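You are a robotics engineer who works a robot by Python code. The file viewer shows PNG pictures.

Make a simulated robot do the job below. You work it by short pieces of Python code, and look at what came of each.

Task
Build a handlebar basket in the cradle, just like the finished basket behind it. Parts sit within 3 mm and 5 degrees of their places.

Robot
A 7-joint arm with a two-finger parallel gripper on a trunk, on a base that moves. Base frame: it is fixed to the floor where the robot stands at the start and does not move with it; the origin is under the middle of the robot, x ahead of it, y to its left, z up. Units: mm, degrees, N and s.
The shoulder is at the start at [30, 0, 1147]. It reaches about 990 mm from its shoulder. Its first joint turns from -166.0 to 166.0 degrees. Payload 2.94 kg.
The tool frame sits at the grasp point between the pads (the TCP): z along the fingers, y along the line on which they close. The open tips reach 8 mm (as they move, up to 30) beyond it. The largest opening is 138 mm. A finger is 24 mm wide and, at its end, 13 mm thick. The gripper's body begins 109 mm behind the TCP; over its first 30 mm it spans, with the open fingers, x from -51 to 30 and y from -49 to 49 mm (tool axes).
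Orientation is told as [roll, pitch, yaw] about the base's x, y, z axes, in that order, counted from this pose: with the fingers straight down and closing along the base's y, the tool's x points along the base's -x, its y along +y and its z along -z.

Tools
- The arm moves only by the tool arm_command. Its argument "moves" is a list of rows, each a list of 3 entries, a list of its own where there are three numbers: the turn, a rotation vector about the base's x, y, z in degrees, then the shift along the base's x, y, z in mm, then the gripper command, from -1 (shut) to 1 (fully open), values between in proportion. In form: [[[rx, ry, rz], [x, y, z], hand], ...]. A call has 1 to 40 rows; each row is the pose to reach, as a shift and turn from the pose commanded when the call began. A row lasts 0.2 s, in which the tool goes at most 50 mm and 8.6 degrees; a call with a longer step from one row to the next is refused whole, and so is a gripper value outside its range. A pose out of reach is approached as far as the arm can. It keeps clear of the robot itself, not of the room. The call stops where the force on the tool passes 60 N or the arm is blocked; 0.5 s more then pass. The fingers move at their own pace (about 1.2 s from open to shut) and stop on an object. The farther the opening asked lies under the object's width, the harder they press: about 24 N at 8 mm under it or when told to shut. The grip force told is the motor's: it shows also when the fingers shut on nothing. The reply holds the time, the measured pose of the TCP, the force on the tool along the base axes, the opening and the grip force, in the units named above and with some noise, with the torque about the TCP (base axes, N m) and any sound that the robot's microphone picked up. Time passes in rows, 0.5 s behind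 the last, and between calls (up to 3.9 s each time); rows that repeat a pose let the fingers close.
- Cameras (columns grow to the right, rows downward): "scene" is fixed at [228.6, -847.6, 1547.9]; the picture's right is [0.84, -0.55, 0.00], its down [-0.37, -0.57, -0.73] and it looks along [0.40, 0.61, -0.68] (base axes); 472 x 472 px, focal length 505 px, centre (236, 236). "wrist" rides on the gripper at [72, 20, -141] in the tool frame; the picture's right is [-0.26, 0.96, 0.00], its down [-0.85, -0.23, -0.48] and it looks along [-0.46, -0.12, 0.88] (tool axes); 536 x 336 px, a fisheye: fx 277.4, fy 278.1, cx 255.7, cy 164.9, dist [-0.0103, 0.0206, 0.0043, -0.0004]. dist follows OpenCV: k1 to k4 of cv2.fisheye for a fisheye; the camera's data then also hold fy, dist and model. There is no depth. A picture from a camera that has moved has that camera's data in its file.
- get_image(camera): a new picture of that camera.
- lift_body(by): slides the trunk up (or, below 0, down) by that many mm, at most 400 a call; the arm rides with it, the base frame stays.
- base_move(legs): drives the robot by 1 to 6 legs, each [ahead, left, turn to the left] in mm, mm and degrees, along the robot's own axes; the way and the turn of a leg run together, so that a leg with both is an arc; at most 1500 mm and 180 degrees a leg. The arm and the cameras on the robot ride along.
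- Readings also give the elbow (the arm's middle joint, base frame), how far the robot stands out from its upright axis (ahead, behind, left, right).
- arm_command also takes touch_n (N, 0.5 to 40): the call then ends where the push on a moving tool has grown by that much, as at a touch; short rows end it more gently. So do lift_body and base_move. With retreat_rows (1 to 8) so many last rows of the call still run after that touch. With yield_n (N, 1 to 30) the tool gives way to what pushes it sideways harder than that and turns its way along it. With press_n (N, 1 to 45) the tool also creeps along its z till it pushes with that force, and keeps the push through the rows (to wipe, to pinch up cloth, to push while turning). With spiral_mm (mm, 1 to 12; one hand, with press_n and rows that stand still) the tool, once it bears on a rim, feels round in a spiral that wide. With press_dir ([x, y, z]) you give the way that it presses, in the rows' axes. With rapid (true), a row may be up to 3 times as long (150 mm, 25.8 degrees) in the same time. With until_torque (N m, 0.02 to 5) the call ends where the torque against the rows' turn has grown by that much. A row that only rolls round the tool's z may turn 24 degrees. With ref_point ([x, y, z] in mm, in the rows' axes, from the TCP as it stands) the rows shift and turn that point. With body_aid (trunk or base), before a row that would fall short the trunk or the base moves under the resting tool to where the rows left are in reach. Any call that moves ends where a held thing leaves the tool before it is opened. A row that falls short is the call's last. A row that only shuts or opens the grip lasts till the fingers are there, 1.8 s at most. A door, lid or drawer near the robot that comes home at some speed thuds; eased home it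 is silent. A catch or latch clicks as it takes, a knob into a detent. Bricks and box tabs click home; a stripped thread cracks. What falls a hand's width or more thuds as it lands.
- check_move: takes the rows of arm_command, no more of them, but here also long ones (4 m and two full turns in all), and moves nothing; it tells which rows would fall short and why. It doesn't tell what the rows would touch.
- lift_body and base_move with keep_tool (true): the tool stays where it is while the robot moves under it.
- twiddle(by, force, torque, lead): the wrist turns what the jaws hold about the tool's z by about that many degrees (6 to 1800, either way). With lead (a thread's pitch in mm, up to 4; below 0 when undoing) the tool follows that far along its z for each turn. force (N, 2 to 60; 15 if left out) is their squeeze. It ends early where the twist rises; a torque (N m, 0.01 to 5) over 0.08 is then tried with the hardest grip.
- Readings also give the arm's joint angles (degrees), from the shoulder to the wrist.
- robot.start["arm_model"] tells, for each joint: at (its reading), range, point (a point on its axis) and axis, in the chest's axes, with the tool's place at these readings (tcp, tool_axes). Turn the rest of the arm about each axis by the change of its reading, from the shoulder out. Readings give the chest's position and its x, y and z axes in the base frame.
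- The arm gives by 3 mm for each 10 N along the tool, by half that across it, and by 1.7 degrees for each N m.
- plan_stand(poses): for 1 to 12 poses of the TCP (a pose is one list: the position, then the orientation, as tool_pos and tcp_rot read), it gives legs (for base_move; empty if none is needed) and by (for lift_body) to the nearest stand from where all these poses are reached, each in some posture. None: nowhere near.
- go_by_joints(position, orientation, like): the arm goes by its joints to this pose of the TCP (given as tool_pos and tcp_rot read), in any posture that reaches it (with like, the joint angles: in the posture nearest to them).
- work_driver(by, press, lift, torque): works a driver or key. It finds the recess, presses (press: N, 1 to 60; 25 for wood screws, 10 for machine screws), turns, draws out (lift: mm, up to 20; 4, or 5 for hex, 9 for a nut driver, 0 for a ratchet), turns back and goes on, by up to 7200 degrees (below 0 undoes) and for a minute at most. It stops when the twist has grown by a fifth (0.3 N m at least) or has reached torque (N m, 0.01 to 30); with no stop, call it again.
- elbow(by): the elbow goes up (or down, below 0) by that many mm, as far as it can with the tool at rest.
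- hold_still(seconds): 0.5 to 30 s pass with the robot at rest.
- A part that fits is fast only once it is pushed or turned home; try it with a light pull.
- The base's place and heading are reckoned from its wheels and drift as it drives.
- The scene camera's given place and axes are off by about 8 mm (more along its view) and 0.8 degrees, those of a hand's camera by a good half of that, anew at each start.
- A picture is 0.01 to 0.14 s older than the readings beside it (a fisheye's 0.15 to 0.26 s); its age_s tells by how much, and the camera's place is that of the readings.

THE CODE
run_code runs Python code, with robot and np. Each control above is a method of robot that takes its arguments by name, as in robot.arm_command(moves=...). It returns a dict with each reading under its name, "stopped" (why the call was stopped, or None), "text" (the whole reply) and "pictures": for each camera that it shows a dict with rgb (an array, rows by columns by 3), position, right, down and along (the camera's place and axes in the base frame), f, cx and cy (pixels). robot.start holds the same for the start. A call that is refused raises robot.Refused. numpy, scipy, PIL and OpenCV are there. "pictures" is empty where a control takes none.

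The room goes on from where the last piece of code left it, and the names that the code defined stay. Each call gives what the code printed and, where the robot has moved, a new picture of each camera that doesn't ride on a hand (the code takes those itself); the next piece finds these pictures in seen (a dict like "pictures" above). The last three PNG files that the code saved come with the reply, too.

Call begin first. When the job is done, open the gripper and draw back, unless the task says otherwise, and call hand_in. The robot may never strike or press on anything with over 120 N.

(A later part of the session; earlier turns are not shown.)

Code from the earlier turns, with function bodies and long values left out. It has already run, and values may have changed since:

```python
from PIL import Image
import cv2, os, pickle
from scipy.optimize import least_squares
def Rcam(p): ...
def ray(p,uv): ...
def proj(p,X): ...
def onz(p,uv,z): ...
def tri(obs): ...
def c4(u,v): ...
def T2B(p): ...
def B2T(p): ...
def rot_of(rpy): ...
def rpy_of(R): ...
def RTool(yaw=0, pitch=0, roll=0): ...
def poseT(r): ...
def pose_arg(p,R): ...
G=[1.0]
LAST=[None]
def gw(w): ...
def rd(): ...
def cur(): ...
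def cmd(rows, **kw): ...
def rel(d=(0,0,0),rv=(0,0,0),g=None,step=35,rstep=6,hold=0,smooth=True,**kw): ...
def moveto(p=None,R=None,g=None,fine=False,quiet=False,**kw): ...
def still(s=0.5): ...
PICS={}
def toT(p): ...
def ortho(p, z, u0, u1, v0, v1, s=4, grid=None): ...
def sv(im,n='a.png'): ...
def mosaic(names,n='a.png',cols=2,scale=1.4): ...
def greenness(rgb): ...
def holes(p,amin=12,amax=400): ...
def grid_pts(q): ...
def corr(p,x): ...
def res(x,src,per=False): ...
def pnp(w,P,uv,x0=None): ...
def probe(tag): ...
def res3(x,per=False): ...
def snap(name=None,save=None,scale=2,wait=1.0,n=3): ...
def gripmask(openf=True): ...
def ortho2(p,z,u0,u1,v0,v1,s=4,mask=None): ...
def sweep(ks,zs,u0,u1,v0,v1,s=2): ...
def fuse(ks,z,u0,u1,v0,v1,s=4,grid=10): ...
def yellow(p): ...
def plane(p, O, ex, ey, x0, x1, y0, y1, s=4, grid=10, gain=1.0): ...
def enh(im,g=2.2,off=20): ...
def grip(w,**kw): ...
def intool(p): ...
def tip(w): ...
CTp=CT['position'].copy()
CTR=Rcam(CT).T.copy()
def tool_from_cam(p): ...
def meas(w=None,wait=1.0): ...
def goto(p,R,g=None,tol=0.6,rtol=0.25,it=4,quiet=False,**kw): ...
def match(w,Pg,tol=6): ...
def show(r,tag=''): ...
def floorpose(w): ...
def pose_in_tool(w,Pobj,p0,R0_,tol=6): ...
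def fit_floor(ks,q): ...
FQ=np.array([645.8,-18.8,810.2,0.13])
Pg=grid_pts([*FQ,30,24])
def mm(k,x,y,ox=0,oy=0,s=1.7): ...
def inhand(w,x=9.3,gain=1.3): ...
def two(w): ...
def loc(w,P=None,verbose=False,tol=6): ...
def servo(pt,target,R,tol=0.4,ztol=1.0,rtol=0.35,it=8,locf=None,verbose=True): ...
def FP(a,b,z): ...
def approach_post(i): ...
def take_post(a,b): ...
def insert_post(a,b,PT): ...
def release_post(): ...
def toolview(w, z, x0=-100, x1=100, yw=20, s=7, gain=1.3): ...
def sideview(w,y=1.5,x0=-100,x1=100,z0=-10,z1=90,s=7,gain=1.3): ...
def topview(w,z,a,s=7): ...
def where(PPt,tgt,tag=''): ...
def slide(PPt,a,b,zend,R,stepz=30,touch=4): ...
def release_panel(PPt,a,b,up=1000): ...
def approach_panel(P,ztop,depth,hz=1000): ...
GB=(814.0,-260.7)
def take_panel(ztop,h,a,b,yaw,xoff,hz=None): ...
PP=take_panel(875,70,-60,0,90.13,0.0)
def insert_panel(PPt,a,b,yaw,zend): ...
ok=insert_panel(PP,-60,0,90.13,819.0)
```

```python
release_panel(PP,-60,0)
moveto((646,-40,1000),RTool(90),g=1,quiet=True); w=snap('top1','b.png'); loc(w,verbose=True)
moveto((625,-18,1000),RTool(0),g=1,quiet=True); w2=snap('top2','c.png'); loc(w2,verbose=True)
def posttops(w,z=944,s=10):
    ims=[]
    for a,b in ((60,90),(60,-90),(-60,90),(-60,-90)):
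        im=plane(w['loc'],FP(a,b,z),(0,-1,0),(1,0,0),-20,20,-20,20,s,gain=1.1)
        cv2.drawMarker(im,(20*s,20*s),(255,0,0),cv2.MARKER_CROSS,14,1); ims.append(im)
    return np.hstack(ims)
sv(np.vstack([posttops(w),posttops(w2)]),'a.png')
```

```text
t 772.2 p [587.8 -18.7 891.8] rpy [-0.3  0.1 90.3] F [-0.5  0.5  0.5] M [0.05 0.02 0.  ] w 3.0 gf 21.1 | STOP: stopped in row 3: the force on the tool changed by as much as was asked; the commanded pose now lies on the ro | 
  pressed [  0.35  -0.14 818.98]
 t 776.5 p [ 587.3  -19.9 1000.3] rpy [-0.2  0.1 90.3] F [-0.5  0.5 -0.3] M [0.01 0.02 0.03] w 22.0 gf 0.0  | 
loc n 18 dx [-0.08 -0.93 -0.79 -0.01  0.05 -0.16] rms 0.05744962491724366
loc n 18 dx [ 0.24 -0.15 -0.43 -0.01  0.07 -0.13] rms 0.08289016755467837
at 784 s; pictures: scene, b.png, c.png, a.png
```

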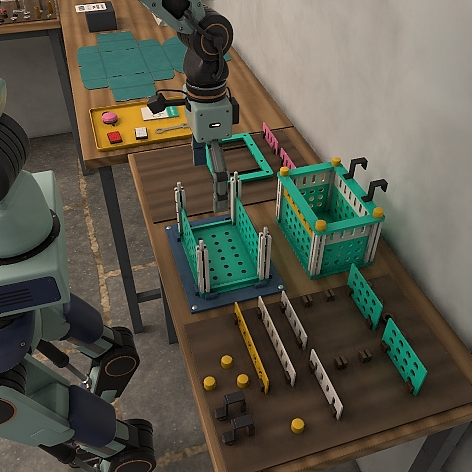

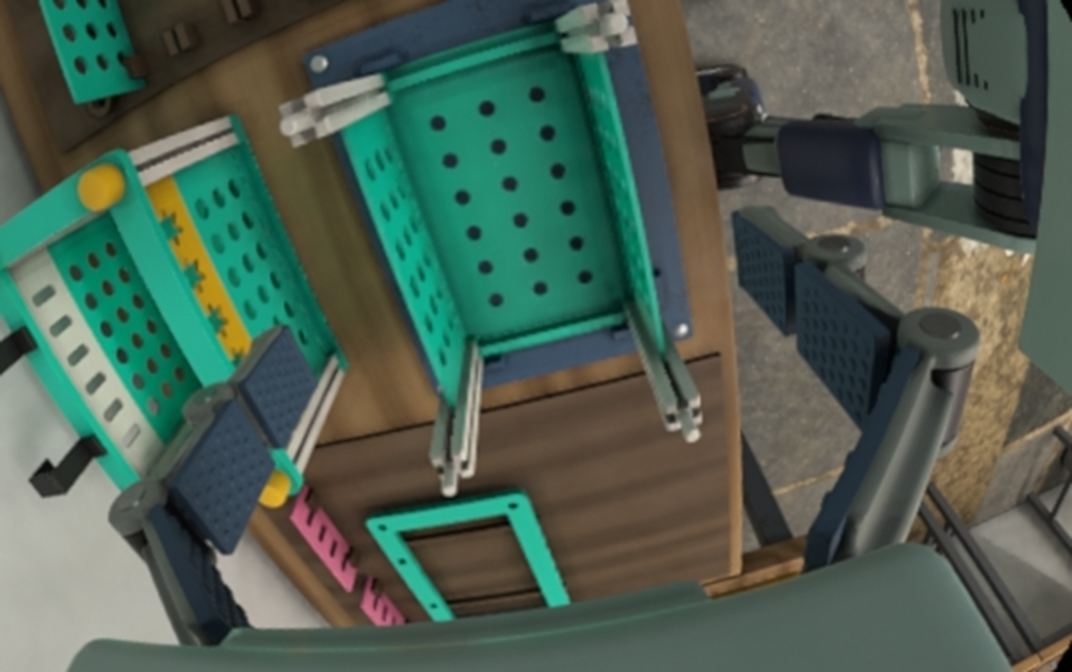

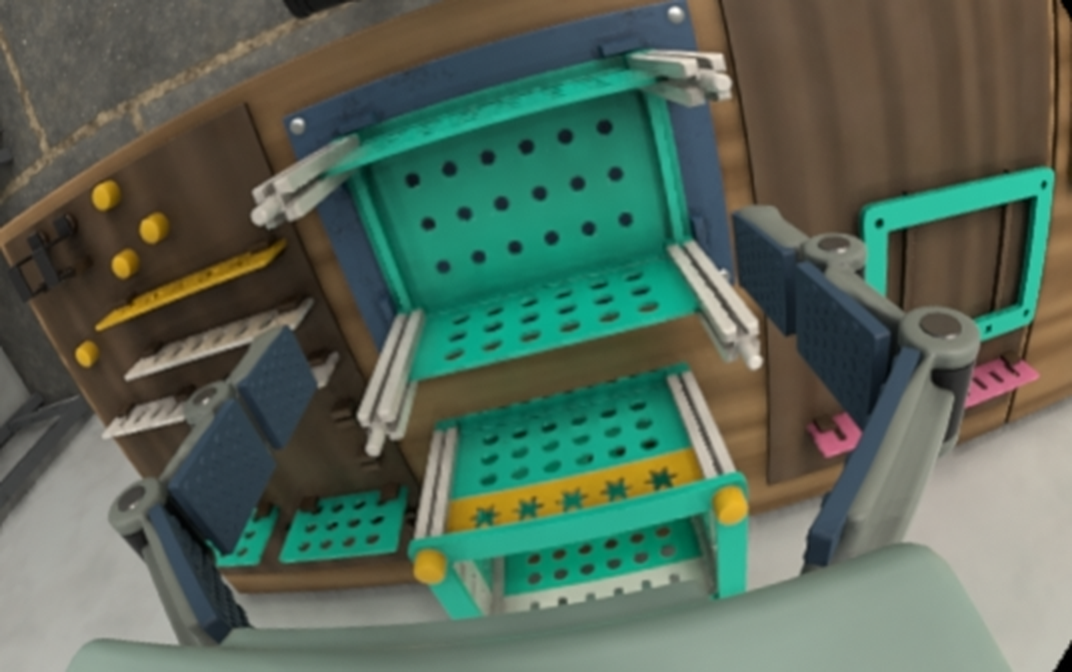

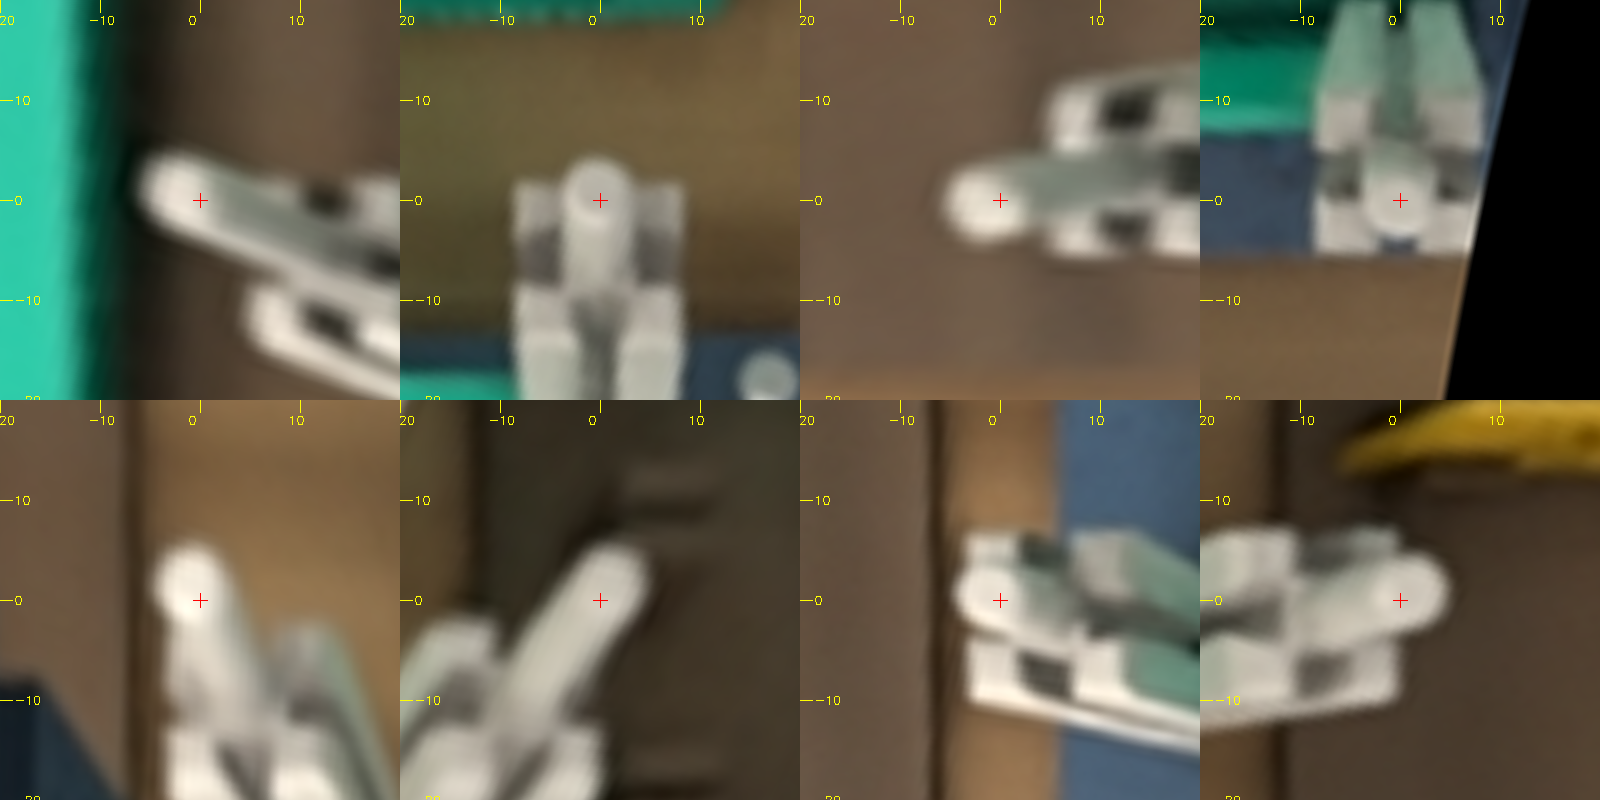

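```python
def meanF(s=2):
    r=still(s); l=[x for x in r['text'].split('\n') if x.startswith('mean force')][0]
    if 'heard' in r['text']: show(r)
    return B2T(eval(l.split(':')[1]))
def test_post(a,b):
    p0,R_=cur()
    moveto(FP(a,b,1000),RTool(90.13),g=gw(24),quiet=True)
    servo(np.zeros(3),FP(a,b,983),RTool(90.13),it=2,tol=0.7,verbose=False)
    r=rel((0,0,-18),step=3,touch_n=4); 
    if r['stopped']: show(r); return
    servo(np.zeros(3),FP(a,b,965),RTool(90.13),it=5,tol=0.45,verbose=True)
    F0=meanF()
    r=grip(0); show(r); F1=meanF()
    w0=snap(); 
    r=rel((0,0,3.5),step=1,smooth=False,touch_n=6); show(r); F2=meanF(); w1=snap('pull','b.png')
    print('post',a,b,'F free',F0,'gripped',F1,'pulled',F2,'rise',meas(w1)[0]-meas(w0)[0])
    for w in (w0,w1):
        o=match(w,Pg); 
        if len(o)>=5:
            c,e=pnp(w,Pg[o[:,0].astype(int)],o[:,1:]); pp,RR=tool_from_cam(c); print('   tool vs floor',pp,rpy_of(RR),len(o))
    r=rel((0,0,-10),step=1,smooth=False,touch_n=10); show(r)
    r=grip(24); r=rel((0,0,35),step=10); show(r)
test_post(-60,90)
```

```text
servo 0 e [-0.15  0.76 -0.96] er [0.05 0.09 0.17]
 servo 5 e [ 0.88  0.26 -0.75] er [0.1  0.14 0.25]
 t 804.9 p [584.1  70.8 965. ] rpy [-0.2  0.1 90. ] F [-0.3  0.7  0.4] M [-0.02 -0.02  0.  ] w 6.7 gf 23.6  | meanF [0.3 0.1 0.1] ; heard: snap
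 t 809.0 p [584.5  70.4 967.7] rpy [-0.2  0.1 90. ] F [ 0.9 -2.2 -2.8] M [-0.04 -0.02  0.  ] w 7.4 gf 23.6  | 
post -60 90 F free [-0.05 -0.14 -0.05] gripped [ 0.13  0.06 -0.2 ] pulled [ 1.34 -1.86 -2.86] rise [ 0.08 -0.45  2.05]
   tool vs floor [587.67  70.88 966.89] [ 0.65  0.16 89.67] 13
   tool vs floor [586.4   71.59 966.24] [-0.09  0.74 89.78] 13
 t 814.1 p [585.2  71.3 965.7] rpy [-0.2  0.  90. ] F [-0.2 -0.2  1.4] M [-0.    0.01  0.04] w 7.4 gf 23.9 | STOP: stopped in row 8: the force on the tool changed by as much as was asked; the commanded pose now lies on the ro | 
 t 816.3 p [ 583.9   70.5 1000.2] rpy [-0.3  0.  90. ] F [-0.2  0.6  0. ] M [-0.02  0.   -0.01] w 24.0 gf 0.0  |
at 816 s; pictures: scene, b.png
```

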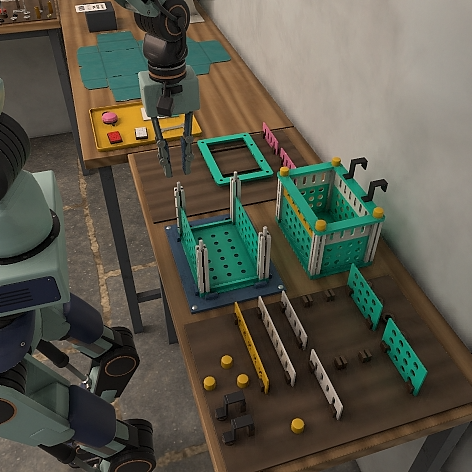

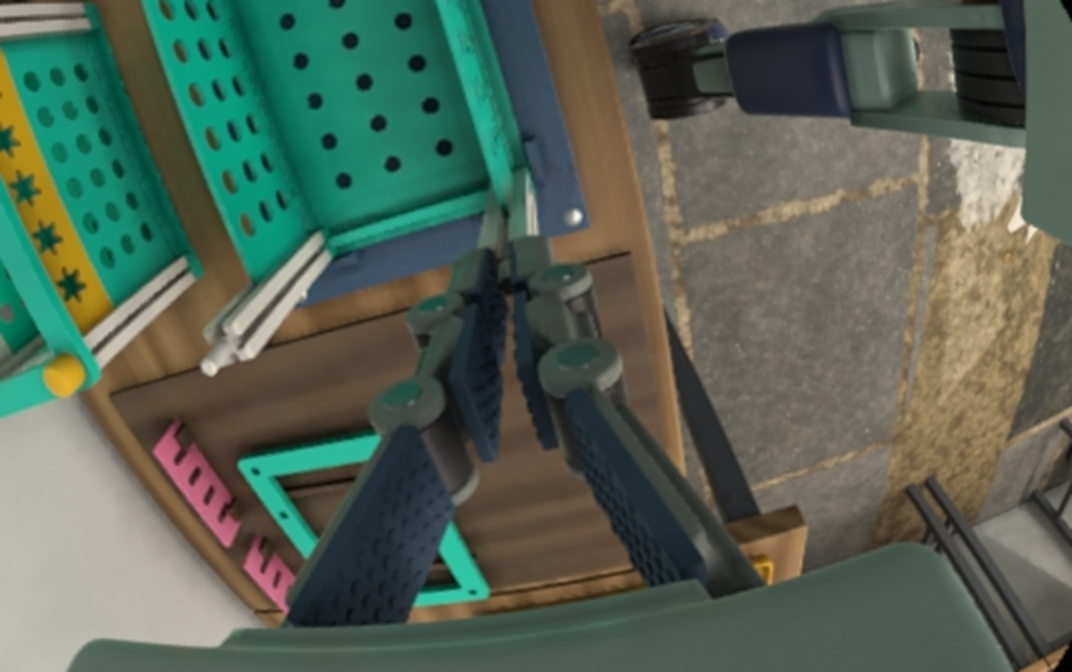

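```python
SOUNDS=[]
def logs(r,tag):
    for l in r['text'].split('\n'):
        if l.startswith('heard'): SOUNDS.append((r['t'],tag,l)); print('   !!!',r['t'],tag,l)
def cmd(rows,**kw):
    mv=[[list(map(float,T2B(a))),list(map(float,T2B(b))),float(g)] for a,b,g in rows]
    r=robot.arm_command(moves=mv,**kw); LAST[0]=r; G[0]=rows[-1][2]; logs(r,'move')
    return r
def still(s=0.5):
    r=robot.hold_still(seconds=s); LAST[0]=r; logs(r,'still'); return r
test_post(-60,-90)
test_post(60,-90)
test_post(60,90)
```

```text
servo 0 e [ 0.23  0.17 -0.61] er [-0.03  0.04  0.18]
 t 828.5 p [ 587.4 -108.4  965.7] rpy [ 0.   0.  90.8] F [ 0.  -0.4  0.1] M [ 0.03 -0.01  0.  ] w 7.3 gf 23.8  | meanF [ 0.2 -0.4 -0.3]
   !!! 832.7 move heard: pop
 t 832.7 p [ 586.9 -109.2  968.4] rpy [-0.1  0.1 90.8] F [-0.   0.5 -0.9] M [ 0.02 -0.   -0.03] w 7.3 gf 24.0  | heard: pop
post -60 -90 F free [-0.14  0.03 -0.02] gripped [ 0.16 -0.3  -0.04] pulled [ 0.2  -0.19 -0.12] rise [-0.81 -0.02  2.2 ]
 t 837.8 p [ 587.  -108.5  965.1] rpy [-0.1  0.  90.8] F [0.4 0.  1.1] M [-0.05 -0.01  0.  ] w 7.3 gf 23.6 | STOP: stopped in row 8: the force on the tool changed by as much as was asked; the commanded pose now lies on the ro | 
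 t 840.2 p [ 585.9 -108.3  999.7] rpy [-0.1  0.  90.6] F [-0.2  0.6  0.4] M [-0.01 -0.    0.01] w 24.0 gf 0.1  | 
 servo 0 e [-1.48  0.42  1.14] er [-0.12 -0.35  0.25]
 servo 4 e [-0.39  0.06  0.22] er [ 0.02  0.13 -0.27]
 t 856.5 p [ 707.4 -107.5  964.6] rpy [-0.1  0.  90.8] F [-0.4 -0.2 -0.4] M [-0.02 -0.01  0.03] w 7.0 gf 23.6  | meanF [-0.2 -0.1  0. ]
   !!! 860.7 move heard: pop
 t 860.7 p [ 706.6 -107.4  968.9] rpy [-0.2  0.  90.8] F [ 0.4 -0.3 -0.7] M [-0.04 -0.05  0.02] w 7.0 gf 23.6  | heard: pop
post 60 -90 F free [-0.16 -0.14 -0.05] gripped [-0.13  0.15 -0.08] pulled [ 0.18 -0.07 -0.24] rise [-0.87  0.48  3.78]
   tool vs floor [ 705.73 -109.14  963.88] [-0.15 -0.19 90.22] 13
   tool vs floor [ 705.01 -108.66  967.81] [-0.18 -0.07 90.25] 13
 t 866.1 p [ 706.9 -106.3  966.3] rpy [-0.4  0.1 90.7] F [-0.3  0.5  0.8] M [-0.05 -0.    0.01] w 7.0 gf 23.4 | STOP: stopped in row 9: the force on the tool changed by as much as was asked; the commanded pose now lies on the ro | 
 t 868.3 p [ 705.5 -107.  1000.8] rpy [-0.4  0.1 90.7] F [-0.3 -0.2 -0.4] M [-0.02  0.02 -0.03] w 23.8 gf 0.1  | 
 servo 0 e [ 1.1  -0.16  0.74] er [ 0.01 -0.07  0.38]
 servo 1 e [ 0.09  0.08 -0.19] er [ 0.01 -0.1   0.34]
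 t 881.0 p [705.7  73.4 965.4] rpy [ 0.1  0.  90.2] F [0.2 0.7 0.2] M [-0.02  0.03  0.01] w 7.2 gf 23.6  | meanF [ 0.3  0.  -0. ]
   !!! 885.0 move heard: pop
 t 885.0 p [705.1  72.7 967.2] rpy [ 0.1  0.  90.2] F [-0.8 -0.  -0.4] M [-0.    0.01  0.02] w 7.2 gf 23.4  | heard: pop
post 60 90 F free [-0.01 -0.08  0.05] gripped [ 0.22 -0.2   0.09] pulled [-0.06  0.12 -0.3 ] rise [-0.16 -0.83  1.63]
   tool vs floor [703.24  67.99 967.15] [-0.83 -1.13 89.66] 8
   tool vs floor [705.23  69.77 967.61] [-0.04 -0.47 89.72] 8
 t 890.3 p [705.4  72.6 964. ] rpy [ 0.1  0.  90.2] F [-0.6  0.   1.4] M [ 0.02 -0.02 -0.03] w 7.2 gf 23.8 | STOP: stopped in row 9: the force on the tool changed by as much as was asked; the commanded pose now lies on the ro | 
 t 892.4 p [ 705.    73.  1001.7] rpy [ 0.   0.  90.2] F [-0.2  0.3 -0.4] M [ 0.   -0.01  0.  ] w 23.8 gf 0.0  |
at 892 s; pictures: scene, b.png
```

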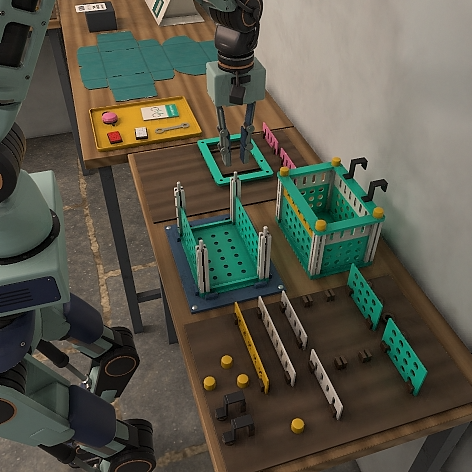

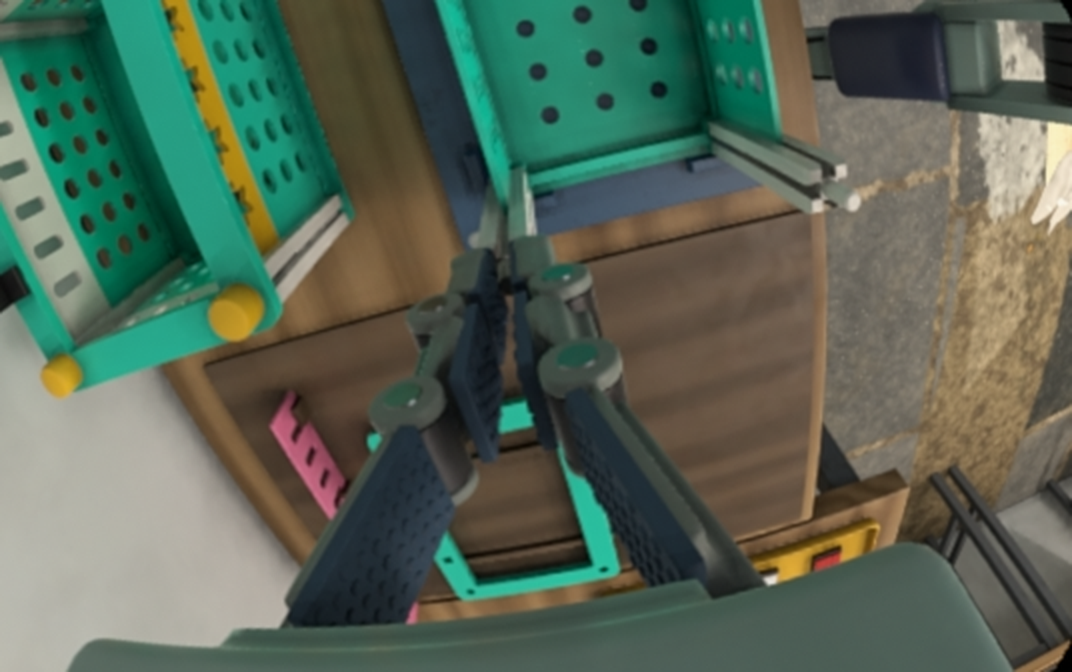

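```python
def peg_grip(a,b):
    moveto(FP(a,b,1000),RTool(90.13),g=gw(24),quiet=True)
    servo(np.zeros(3),FP(a,b,983),RTool(90.13),it=2,tol=0.7,verbose=False)
    w=snap('pg'); loc(w); im=posttops(w,946)
    r=rel((0,0,-18),step=3,touch_n=4); 
    if r['stopped']: show(r); return
    servo(np.zeros(3),FP(a,b,965),RTool(90.13),it=8,tol=0.4,verbose=True)
    r=grip(0); show(r); print(meanF())
    sv(im,'a.png')
peg_grip(60,90)
```

```text
servo 0 e [0.15 0.96 0.7 ] er [ 0.02 -0.17 -0.05]
 servo 1 e [-0.09 -0.19 -0.84] er [ 0.1  -0.21 -0.1 ]
   !!! 904.2 move heard: snap
 t 904.2 p [705.3  73.8 967. ] rpy [ 0.2  0.1 90.7] F [-0.3 -0.7 -0.2] M [-0.01  0.01  0.  ] w 7.2 gf 23.9  | meanF [ 0.3 -0.3  0. ] ; heard: snap
[ 0.15 -0.24  0.13]
at 906 s; pictures: scene, a.png
```

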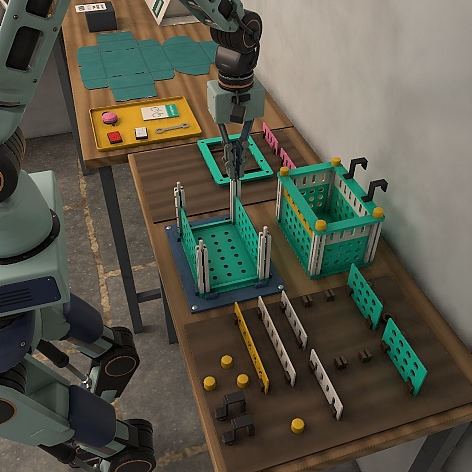

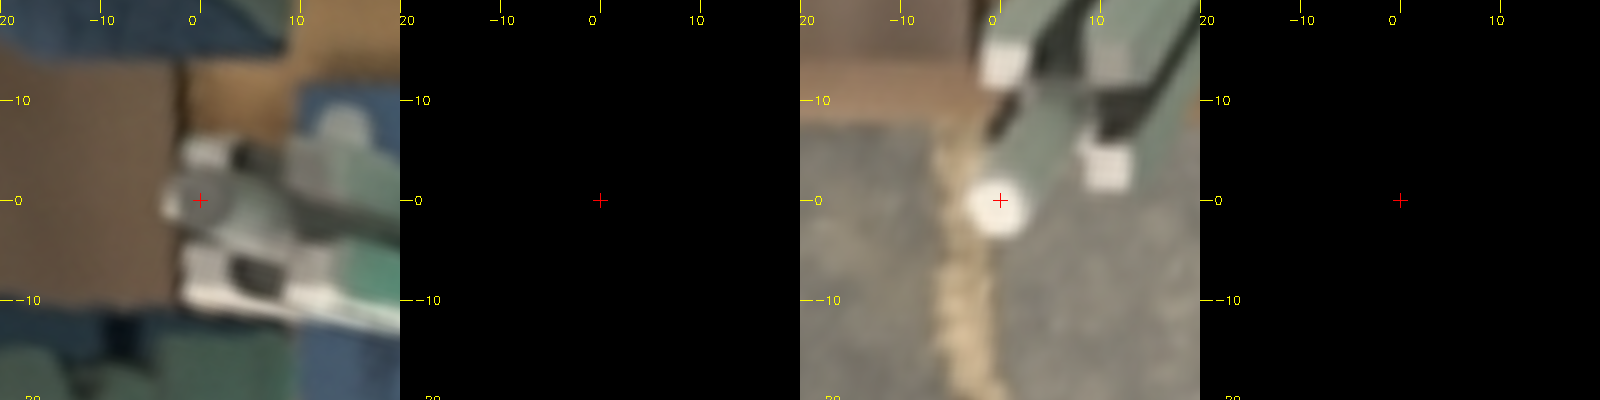

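```python
r=grip(24); r=rel((0,0,35),step=10)
peg_grip(60,-90)
r=grip(24); r=rel((0,0,35),step=10)
peg_grip(-60,-90)
r=grip(24); r=rel((0,0,35),step=10); show(r)
print(SOUNDS)
```

```text
servo 0 e [ 0.28 -0.17 -0.08] er [-0.24 -0.04  0.37]
 servo 1 e [ 0.25 -0.2   0.24] er [ 0.21 -0.22 -0.06]
   !!! 920.9 move heard: snap
 t 920.9 p [ 707.1 -109.   964.8] rpy [ 0.3  0.3 90.7] F [ 0.  -2.  -0.1] M [-0.05  0.01  0.02] w 7.1 gf 23.6  | meanF [ 0.4 -0.6  0.1] ; heard: snap
[ 0.08 -2.52  0.16]
 servo 0 e [ 0.19 -1.03  0.91] er [-0.12  0.15  0.22]
 servo 8 e [ 0.28 -0.35 -0.46] er [-0.2   0.1  -0.26]
   !!! 946.3 move heard: snap
 t 946.3 p [ 588.  -107.5  966.3] rpy [-0.2 -0.2 90.7] F [0.9 0.4 0.2] M [-0.03 -0.03 -0.01] w 7.3 gf 23.9  | meanF [ 0.2 -0.1  0. ] ; heard: snap
[ 0.27 -0.31 -0.14]
 t 950.6 p [ 587.1 -108.7  999.1] rpy [-0.2 -0.2 90.7] F [ 0.2 -0.4  0.9] M [0.01 0.02 0.  ] w 23.9 gf 0.0  | 
[(832.7, 'move', 'heard: pop'), (860.7, 'move', 'heard: pop'), (885.0, 'move', 'heard: pop'), (904.2, 'move', 'heard: snap'), (920.9, 'move', 'heard: snap'), (946.3, 'move', 'heard: snap')]
at 951 s; pictures: scene, a.png
```

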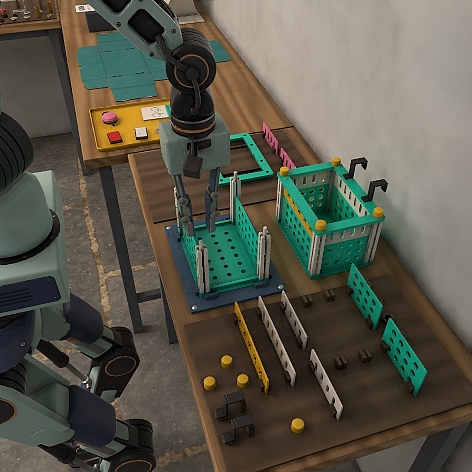

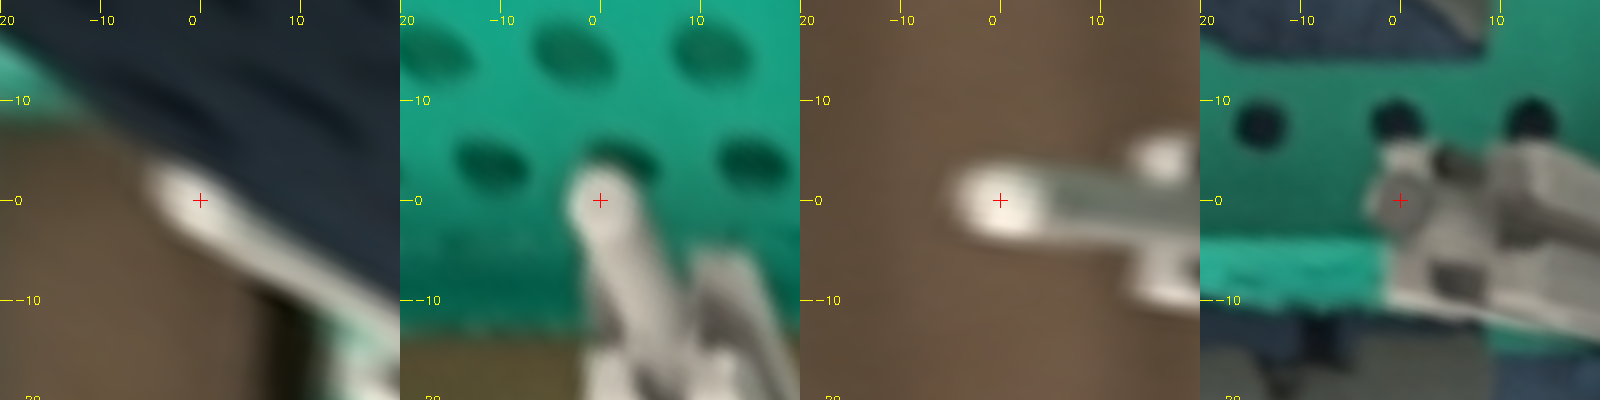

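```python
def refit(views=(((646,-40,1000),90),((640,-30,1000),45),((625,-18,1000),0))):
    global FQ,Pg
    out=[]
    for i,(pp,y) in enumerate(views):
        moveto(pp,RTool(y),g=1,quiet=True); w=snap('rf%d'%i)
        pm,Rm=meas(w); q=dict(w); q['position']=pm+Rm@CTp; q['right'],q['down'],q['along']=(Rm@CTR).T
        o=match(q,Pg)
        f=lambda x:(proj(q,grid_pts([x[0],x[1],810.2,x[2],30,24])[o[:,0].astype(int)])-o[:,1:]).ravel()
        s=least_squares(f,[FQ[0],FQ[1],FQ[3]],loss='soft_l1',f_scale=0.2); out.append(s.x); print(len(o),s.x,np.sqrt(np.mean(s.fun**2)))
    m=np.mean(out,0); FQ=np.array([m[0],m[1],810.2,m[2]]); Pg=grid_pts([*FQ,30,24]); print(FQ)
refit()
S1=(859.8,-230.6); S2=(860.8,-365.6)
moveto((700,-200,1010),RTool(60),g=gw(22),quiet=True)
approach_panel(S1,875,24)
```

```text
18 [645.44 -18.06   0.43] 0.09656718273104199
18 [645.68 -16.89   0.37] 0.07319397825410888
18 [645.22 -18.58   0.53] 0.07859674493871847
[645.45 -17.85 810.2    0.44]
goto [ 859.8 -230.6  920. ] err [-0.33 -0.18  0.59] [0.15 0.03 0.08] it 2
 t 973.7 p [ 860.8 -230.2  877.9] rpy [ 0.   0.2 90.3] F [ 0.2  0.3 -0.5] M [-0.    0.01  0.01] w 21.7 gf 0.1  | 
goto [ 859.8 -230.6  878.6] err [0.81 0.23 0.4 ] [-0.27  0.1   0.07] it 4
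[ 858.98 -230.79  878.2 ] [-0.1  -0.27 90.33]
at 982 s; pictures: scene, b.png, a.png
```

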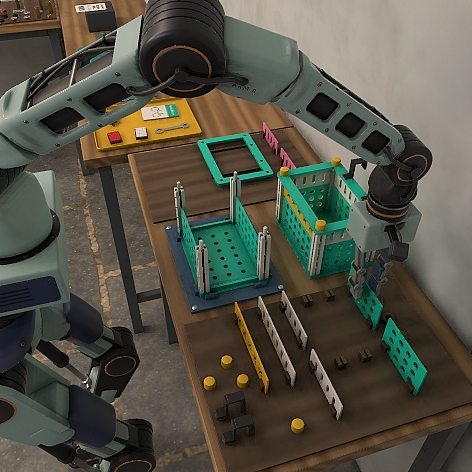

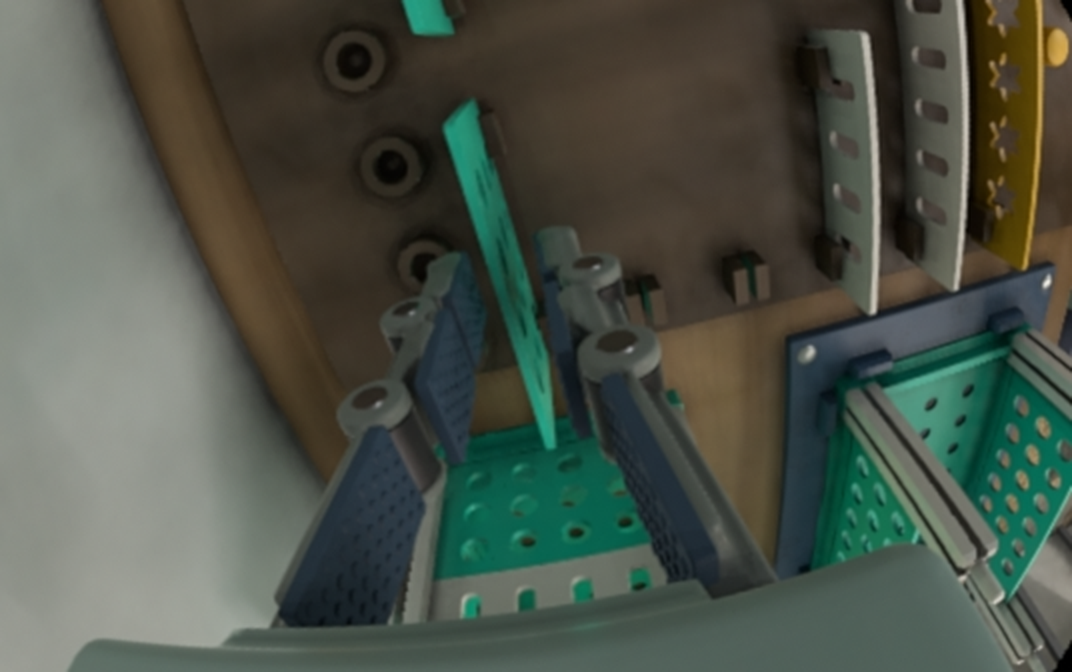

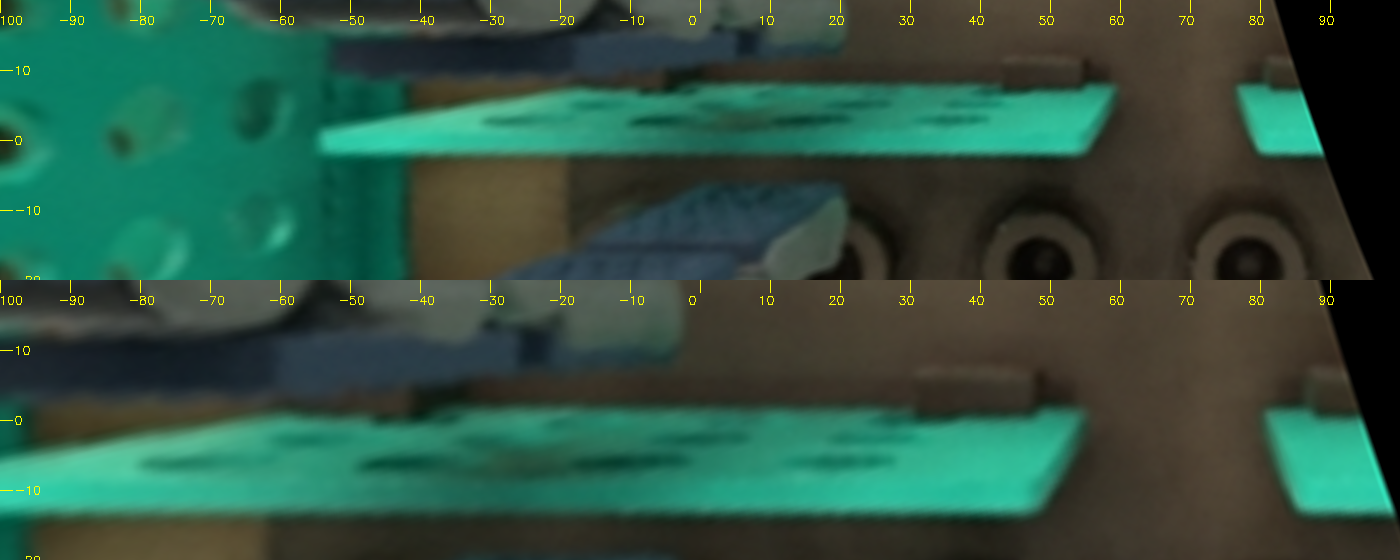

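```python
PP=take_panel(875,70,0,90,FQ[3],0.3)
```

```text
t 984.2 p [ 860.  -229.7  878.8] rpy [-0.1 -0.2 90.3] F [0.5 0.  0.5] M [-0.01 -0.03 -0.02] w 2.8 gf 21.6  | meanF [ 0.  -0.2  0.3]
grasp [ 858.99 -230.83  878.2 ] [-0.1  -0.27 90.33]
 t 988.1 p [ 859.1 -230.1  902. ] rpy [-0.1 -0.2 90.3] F [ 0.3 -0.6 -0.2] M [ 0.01 -0.01  0.03] w 2.8 gf 20.4  | 
 servo 0 e [  0.42   1.14 -17.78] er [ 0.16 -0.17 -0.01]
 servo 1 e [ 0.1  -0.31 -0.47] er [ 0.19 -0.14 -0.05]
loc n 15 dx [ 0.   -0.6  -0.31 -0.03  0.03  0.01] rms 0.07606647217477627
[ -0.13   0.35 950.45] [-0.19  0.15  0.49] [1.1, 10.9, 23.7, 120.5, -5.8, 49.9, 25.5]
every row is in reach
at 1003 s; pictures: scene, a.png, b.png
```

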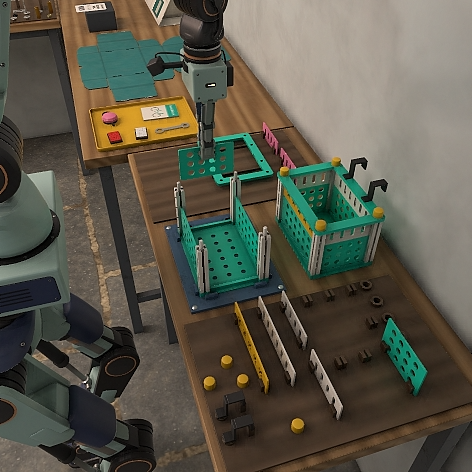

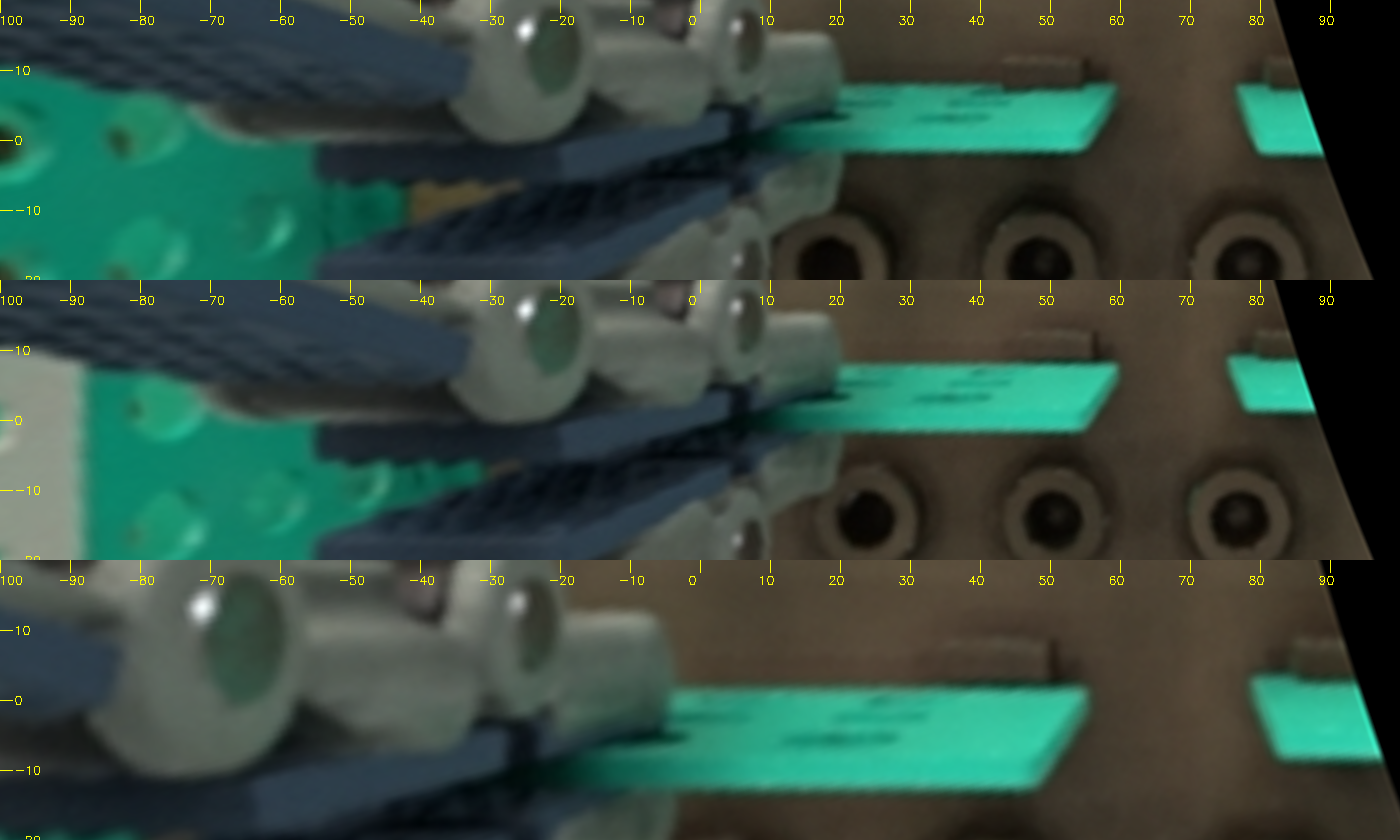

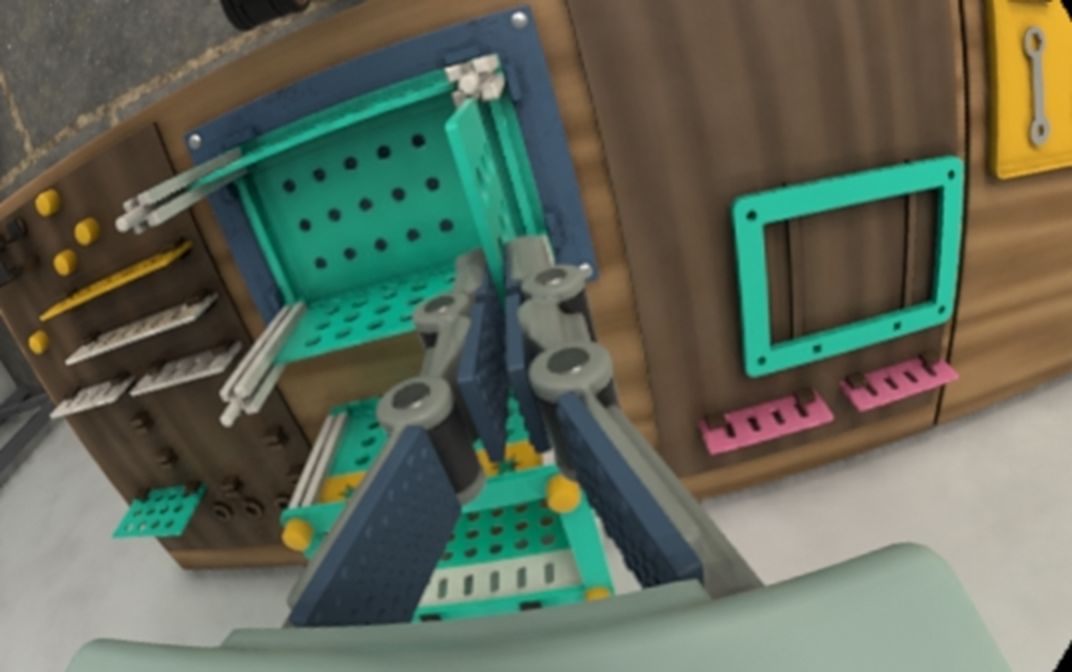

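```python
ok=insert_panel(PP,0,90,FQ[3],819.0); print(ok)
if ok:
    release_panel(PP,0,90,1010)
    moveto((680,-150,1010),RTool(60),quiet=True)
    approach_panel(S2,875,24)
```

```text
t 1006.0 p [ 645.6   72.6 1005.2] rpy [-0.2  0.1  0.4] F [-0.3 -0.6 -0.5] M [-0.02  0.01  0.02] w 2.8 gf 20.9  | 
 at [  0.88   0.81 931.83] rpy [-0.24  0.17  0.45]
 servo 0 e [-0.88 -0.8  -0.83] er [ 0.24 -0.16 -0.01]
 servo 1 e [0.06 0.29 0.18] er [ 0.12 -0.15 -0.07]
   !!! 1011.8 move heard: pop, pop
 t 1011.8 p [645.6  71.7 988.4] rpy [-0.2  0.1  0.4] F [-0.1  0.2 -0.1] M [-0.02 -0.03  0.03] w 2.8 gf 20.8  | heard: pop, pop
 at [ -0.    -0.4  916.27] rpy [-0.3   0.16  0.44]
  at [ -0.05  -0.36 916.36] [-0.3   0.14  0.46]
 t 1017.5 p [646.7  71.8 959.5] rpy [-0.2  0.1  0.4] F [-0.4  0.9  0.9] M [ 0.02 -0.   -0.04] w 2.8 gf 20.8  | 
  at [ -0.09  -0.76 886.58] [-0.21  0.13  0.51]
 t 1022.1 p [646.   72.  928.2] rpy [-0.2  0.1  0.4] F [ 1.1  1.  -0.2] M [-0.03  0.01  0.02] w 2.8 gf 21.0  | 
  at [  0.31  -0.33 856.22] [-0.26  0.21  0.47]
 t 1027.9 p [644.4  73.1 893.4] rpy [-0.2  0.   0.4] F [-0.   0.1  1.9] M [-0.03 -0.01 -0.02] w 2.8 gf 21.4 | STOP: stopped in row 21: the force on the tool changed by as much as was asked; the commanded pose now lies on the r | 
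  end [ -0.33  -0.03 819.44] [-0.22  0.05  0.54]
True
 t 1030.6 p [644.3  72.8 893.2] rpy [0.  0.2 0.6] F [ 0.3 -0.2  0.6] M [ 0.01 -0.02  0.02] w 2.8 gf 21.1 | STOP: stopped in row 5: the force on the tool changed by as much as was asked; the commanded pose now lies on the ro | 
  pressed [ -0.41  -0.08 819.11]
 t 1035.1 p [ 645.9   72.3 1007.9] rpy [0.  0.2 0.6] F [ 0.6 -0.9  0.1] M [-0.02  0.    0.03] w 22.1 gf 0.1  | 
goto [ 860.8 -365.6  920. ] err [-1.3  -0.27  0.2 ] [ 0.19  0.03 -0.04] it 2
 t 1049.4 p [ 861.5 -364.7  878.6] rpy [-0.   0.2 90.5] F [-0.8  0.1  0.1] M [ 0.02 -0.02  0.  ] w 22.1 gf 0.0  | 
goto [ 860.8 -365.6  878.6] err [ 0.16 -0.59 -0.18] [-0.19 -0.1   0.23] it 4
[ 860.64 -365.01  878.77] [ 0.1  -0.19 90.17]
at 1058 s; pictures: scene, b.png, a.png
```

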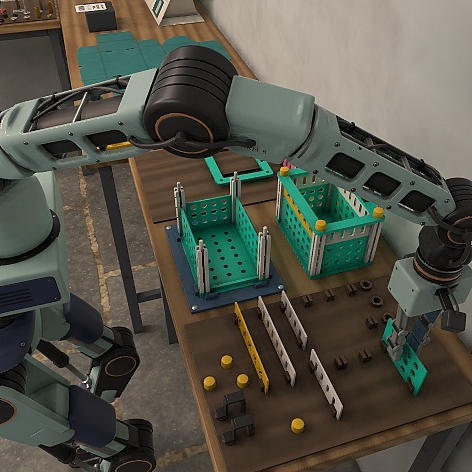

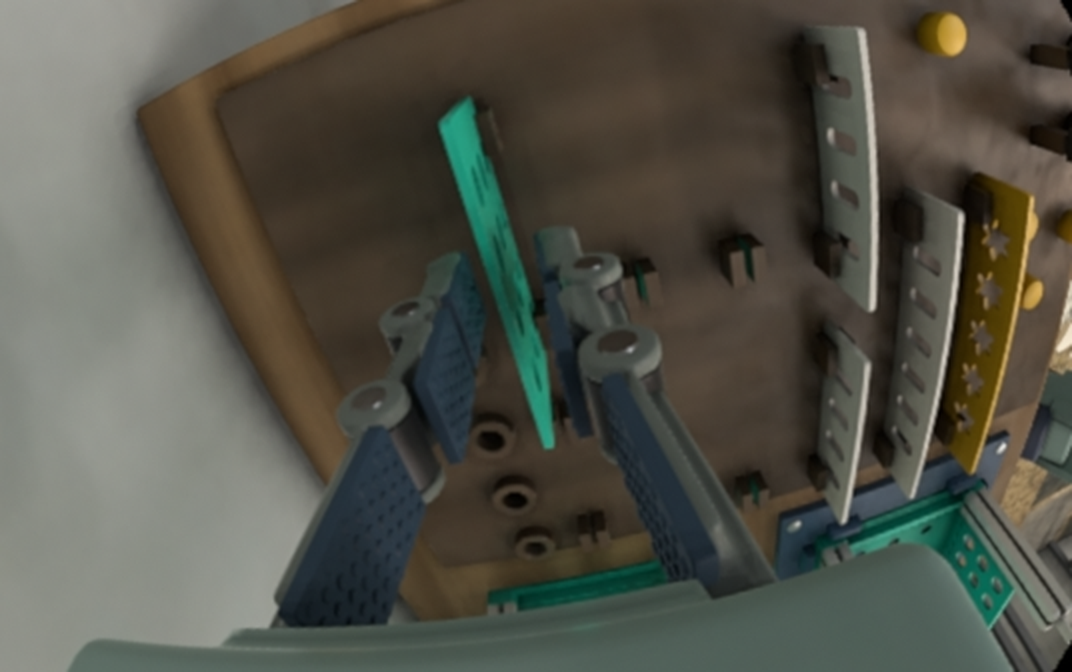

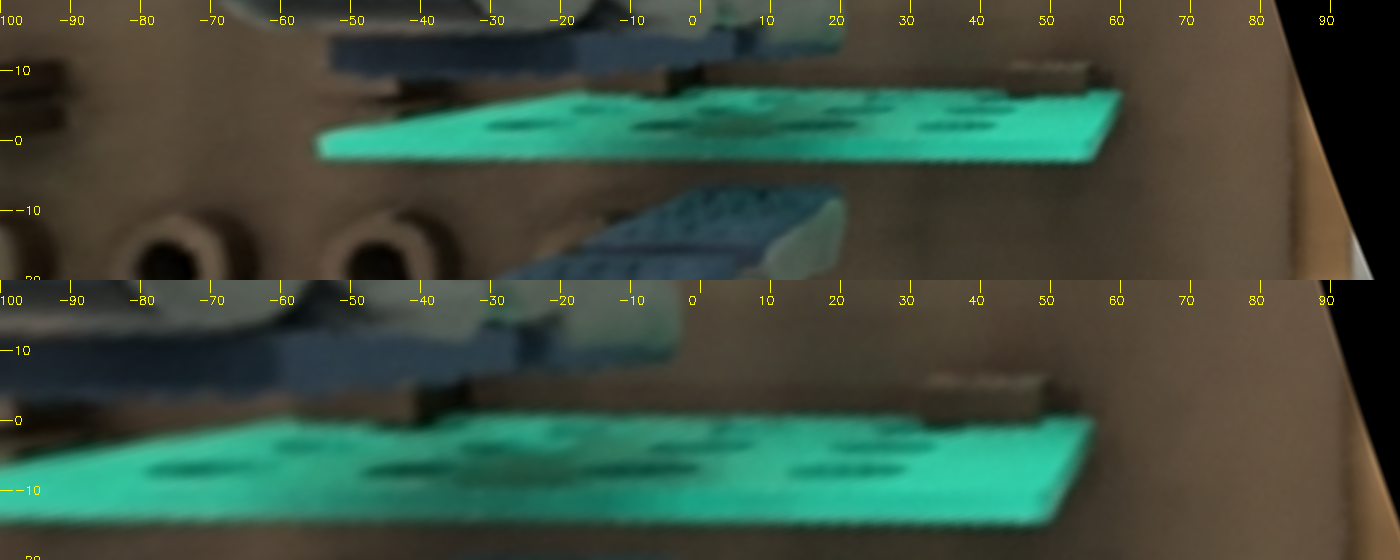

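```python
r=rel((0.9,-0.5,0)); w=snap(); pm,Rm=meas(w); im0=toolview(w,pm[2]-875)
PP=take_panel(875,70,0,-90,FQ[3],0.5)
a=np.array(Image.open('a.png')); w=PICS['ga4']; loc(w)
sv(np.vstack([im0,a,cv2.resize(posttops(w,946),(1400,350))]),'a.png')
```

```text
t 1061.0 p [ 861.2 -365.2  878.1] rpy [ 0.1 -0.1 90.1] F [-0.3 -0.3  0.1] M [-0.02 -0.02  0.  ] w 2.8 gf 21.2  | meanF [-0.  -0.3  0. ]
grasp [ 861.19 -365.72  878.45] [ 0.12 -0.18 90.15]
 t 1064.8 p [ 860.7 -365.7  903.2] rpy [ 0.1 -0.1 90.1] F [ 0.2  0.3 -0.9] M [ 0.02 -0.02  0.  ] w 2.8 gf 20.8  | 
code9:14: RuntimeWarning: divide by zero encountered in divide
  w=np.clip((hi-L)/(hi-lo),0,1); w=np.clip((w-0.3)/0.4,0,1)*d
code9:14: RuntimeWarning: invalid value encountered in divide
  w=np.clip((hi-L)/(hi-lo),0,1); w=np.clip((w-0.3)/0.4,0,1)*d
 servo 0 e [  1.06  -0.49 -17.02] er [-0.06 -0.13 -0.05]
 servo 4 e [ 0.23 -0.11  0.13] er [-0.04 -0.16 -0.06]
loc n 18 dx [ 0.19  0.78 -0.42 -0.05  0.03  0.09] rms 0.06780911904823503
[ -0.18   0.11 949.72] [0.05 0.17 0.52] [21.0, 7.4, 14.4, 124.3, -2.4, 48.6, -5.6]
every row is in reach
at 1082 s; pictures: scene, b.png, a.png
```

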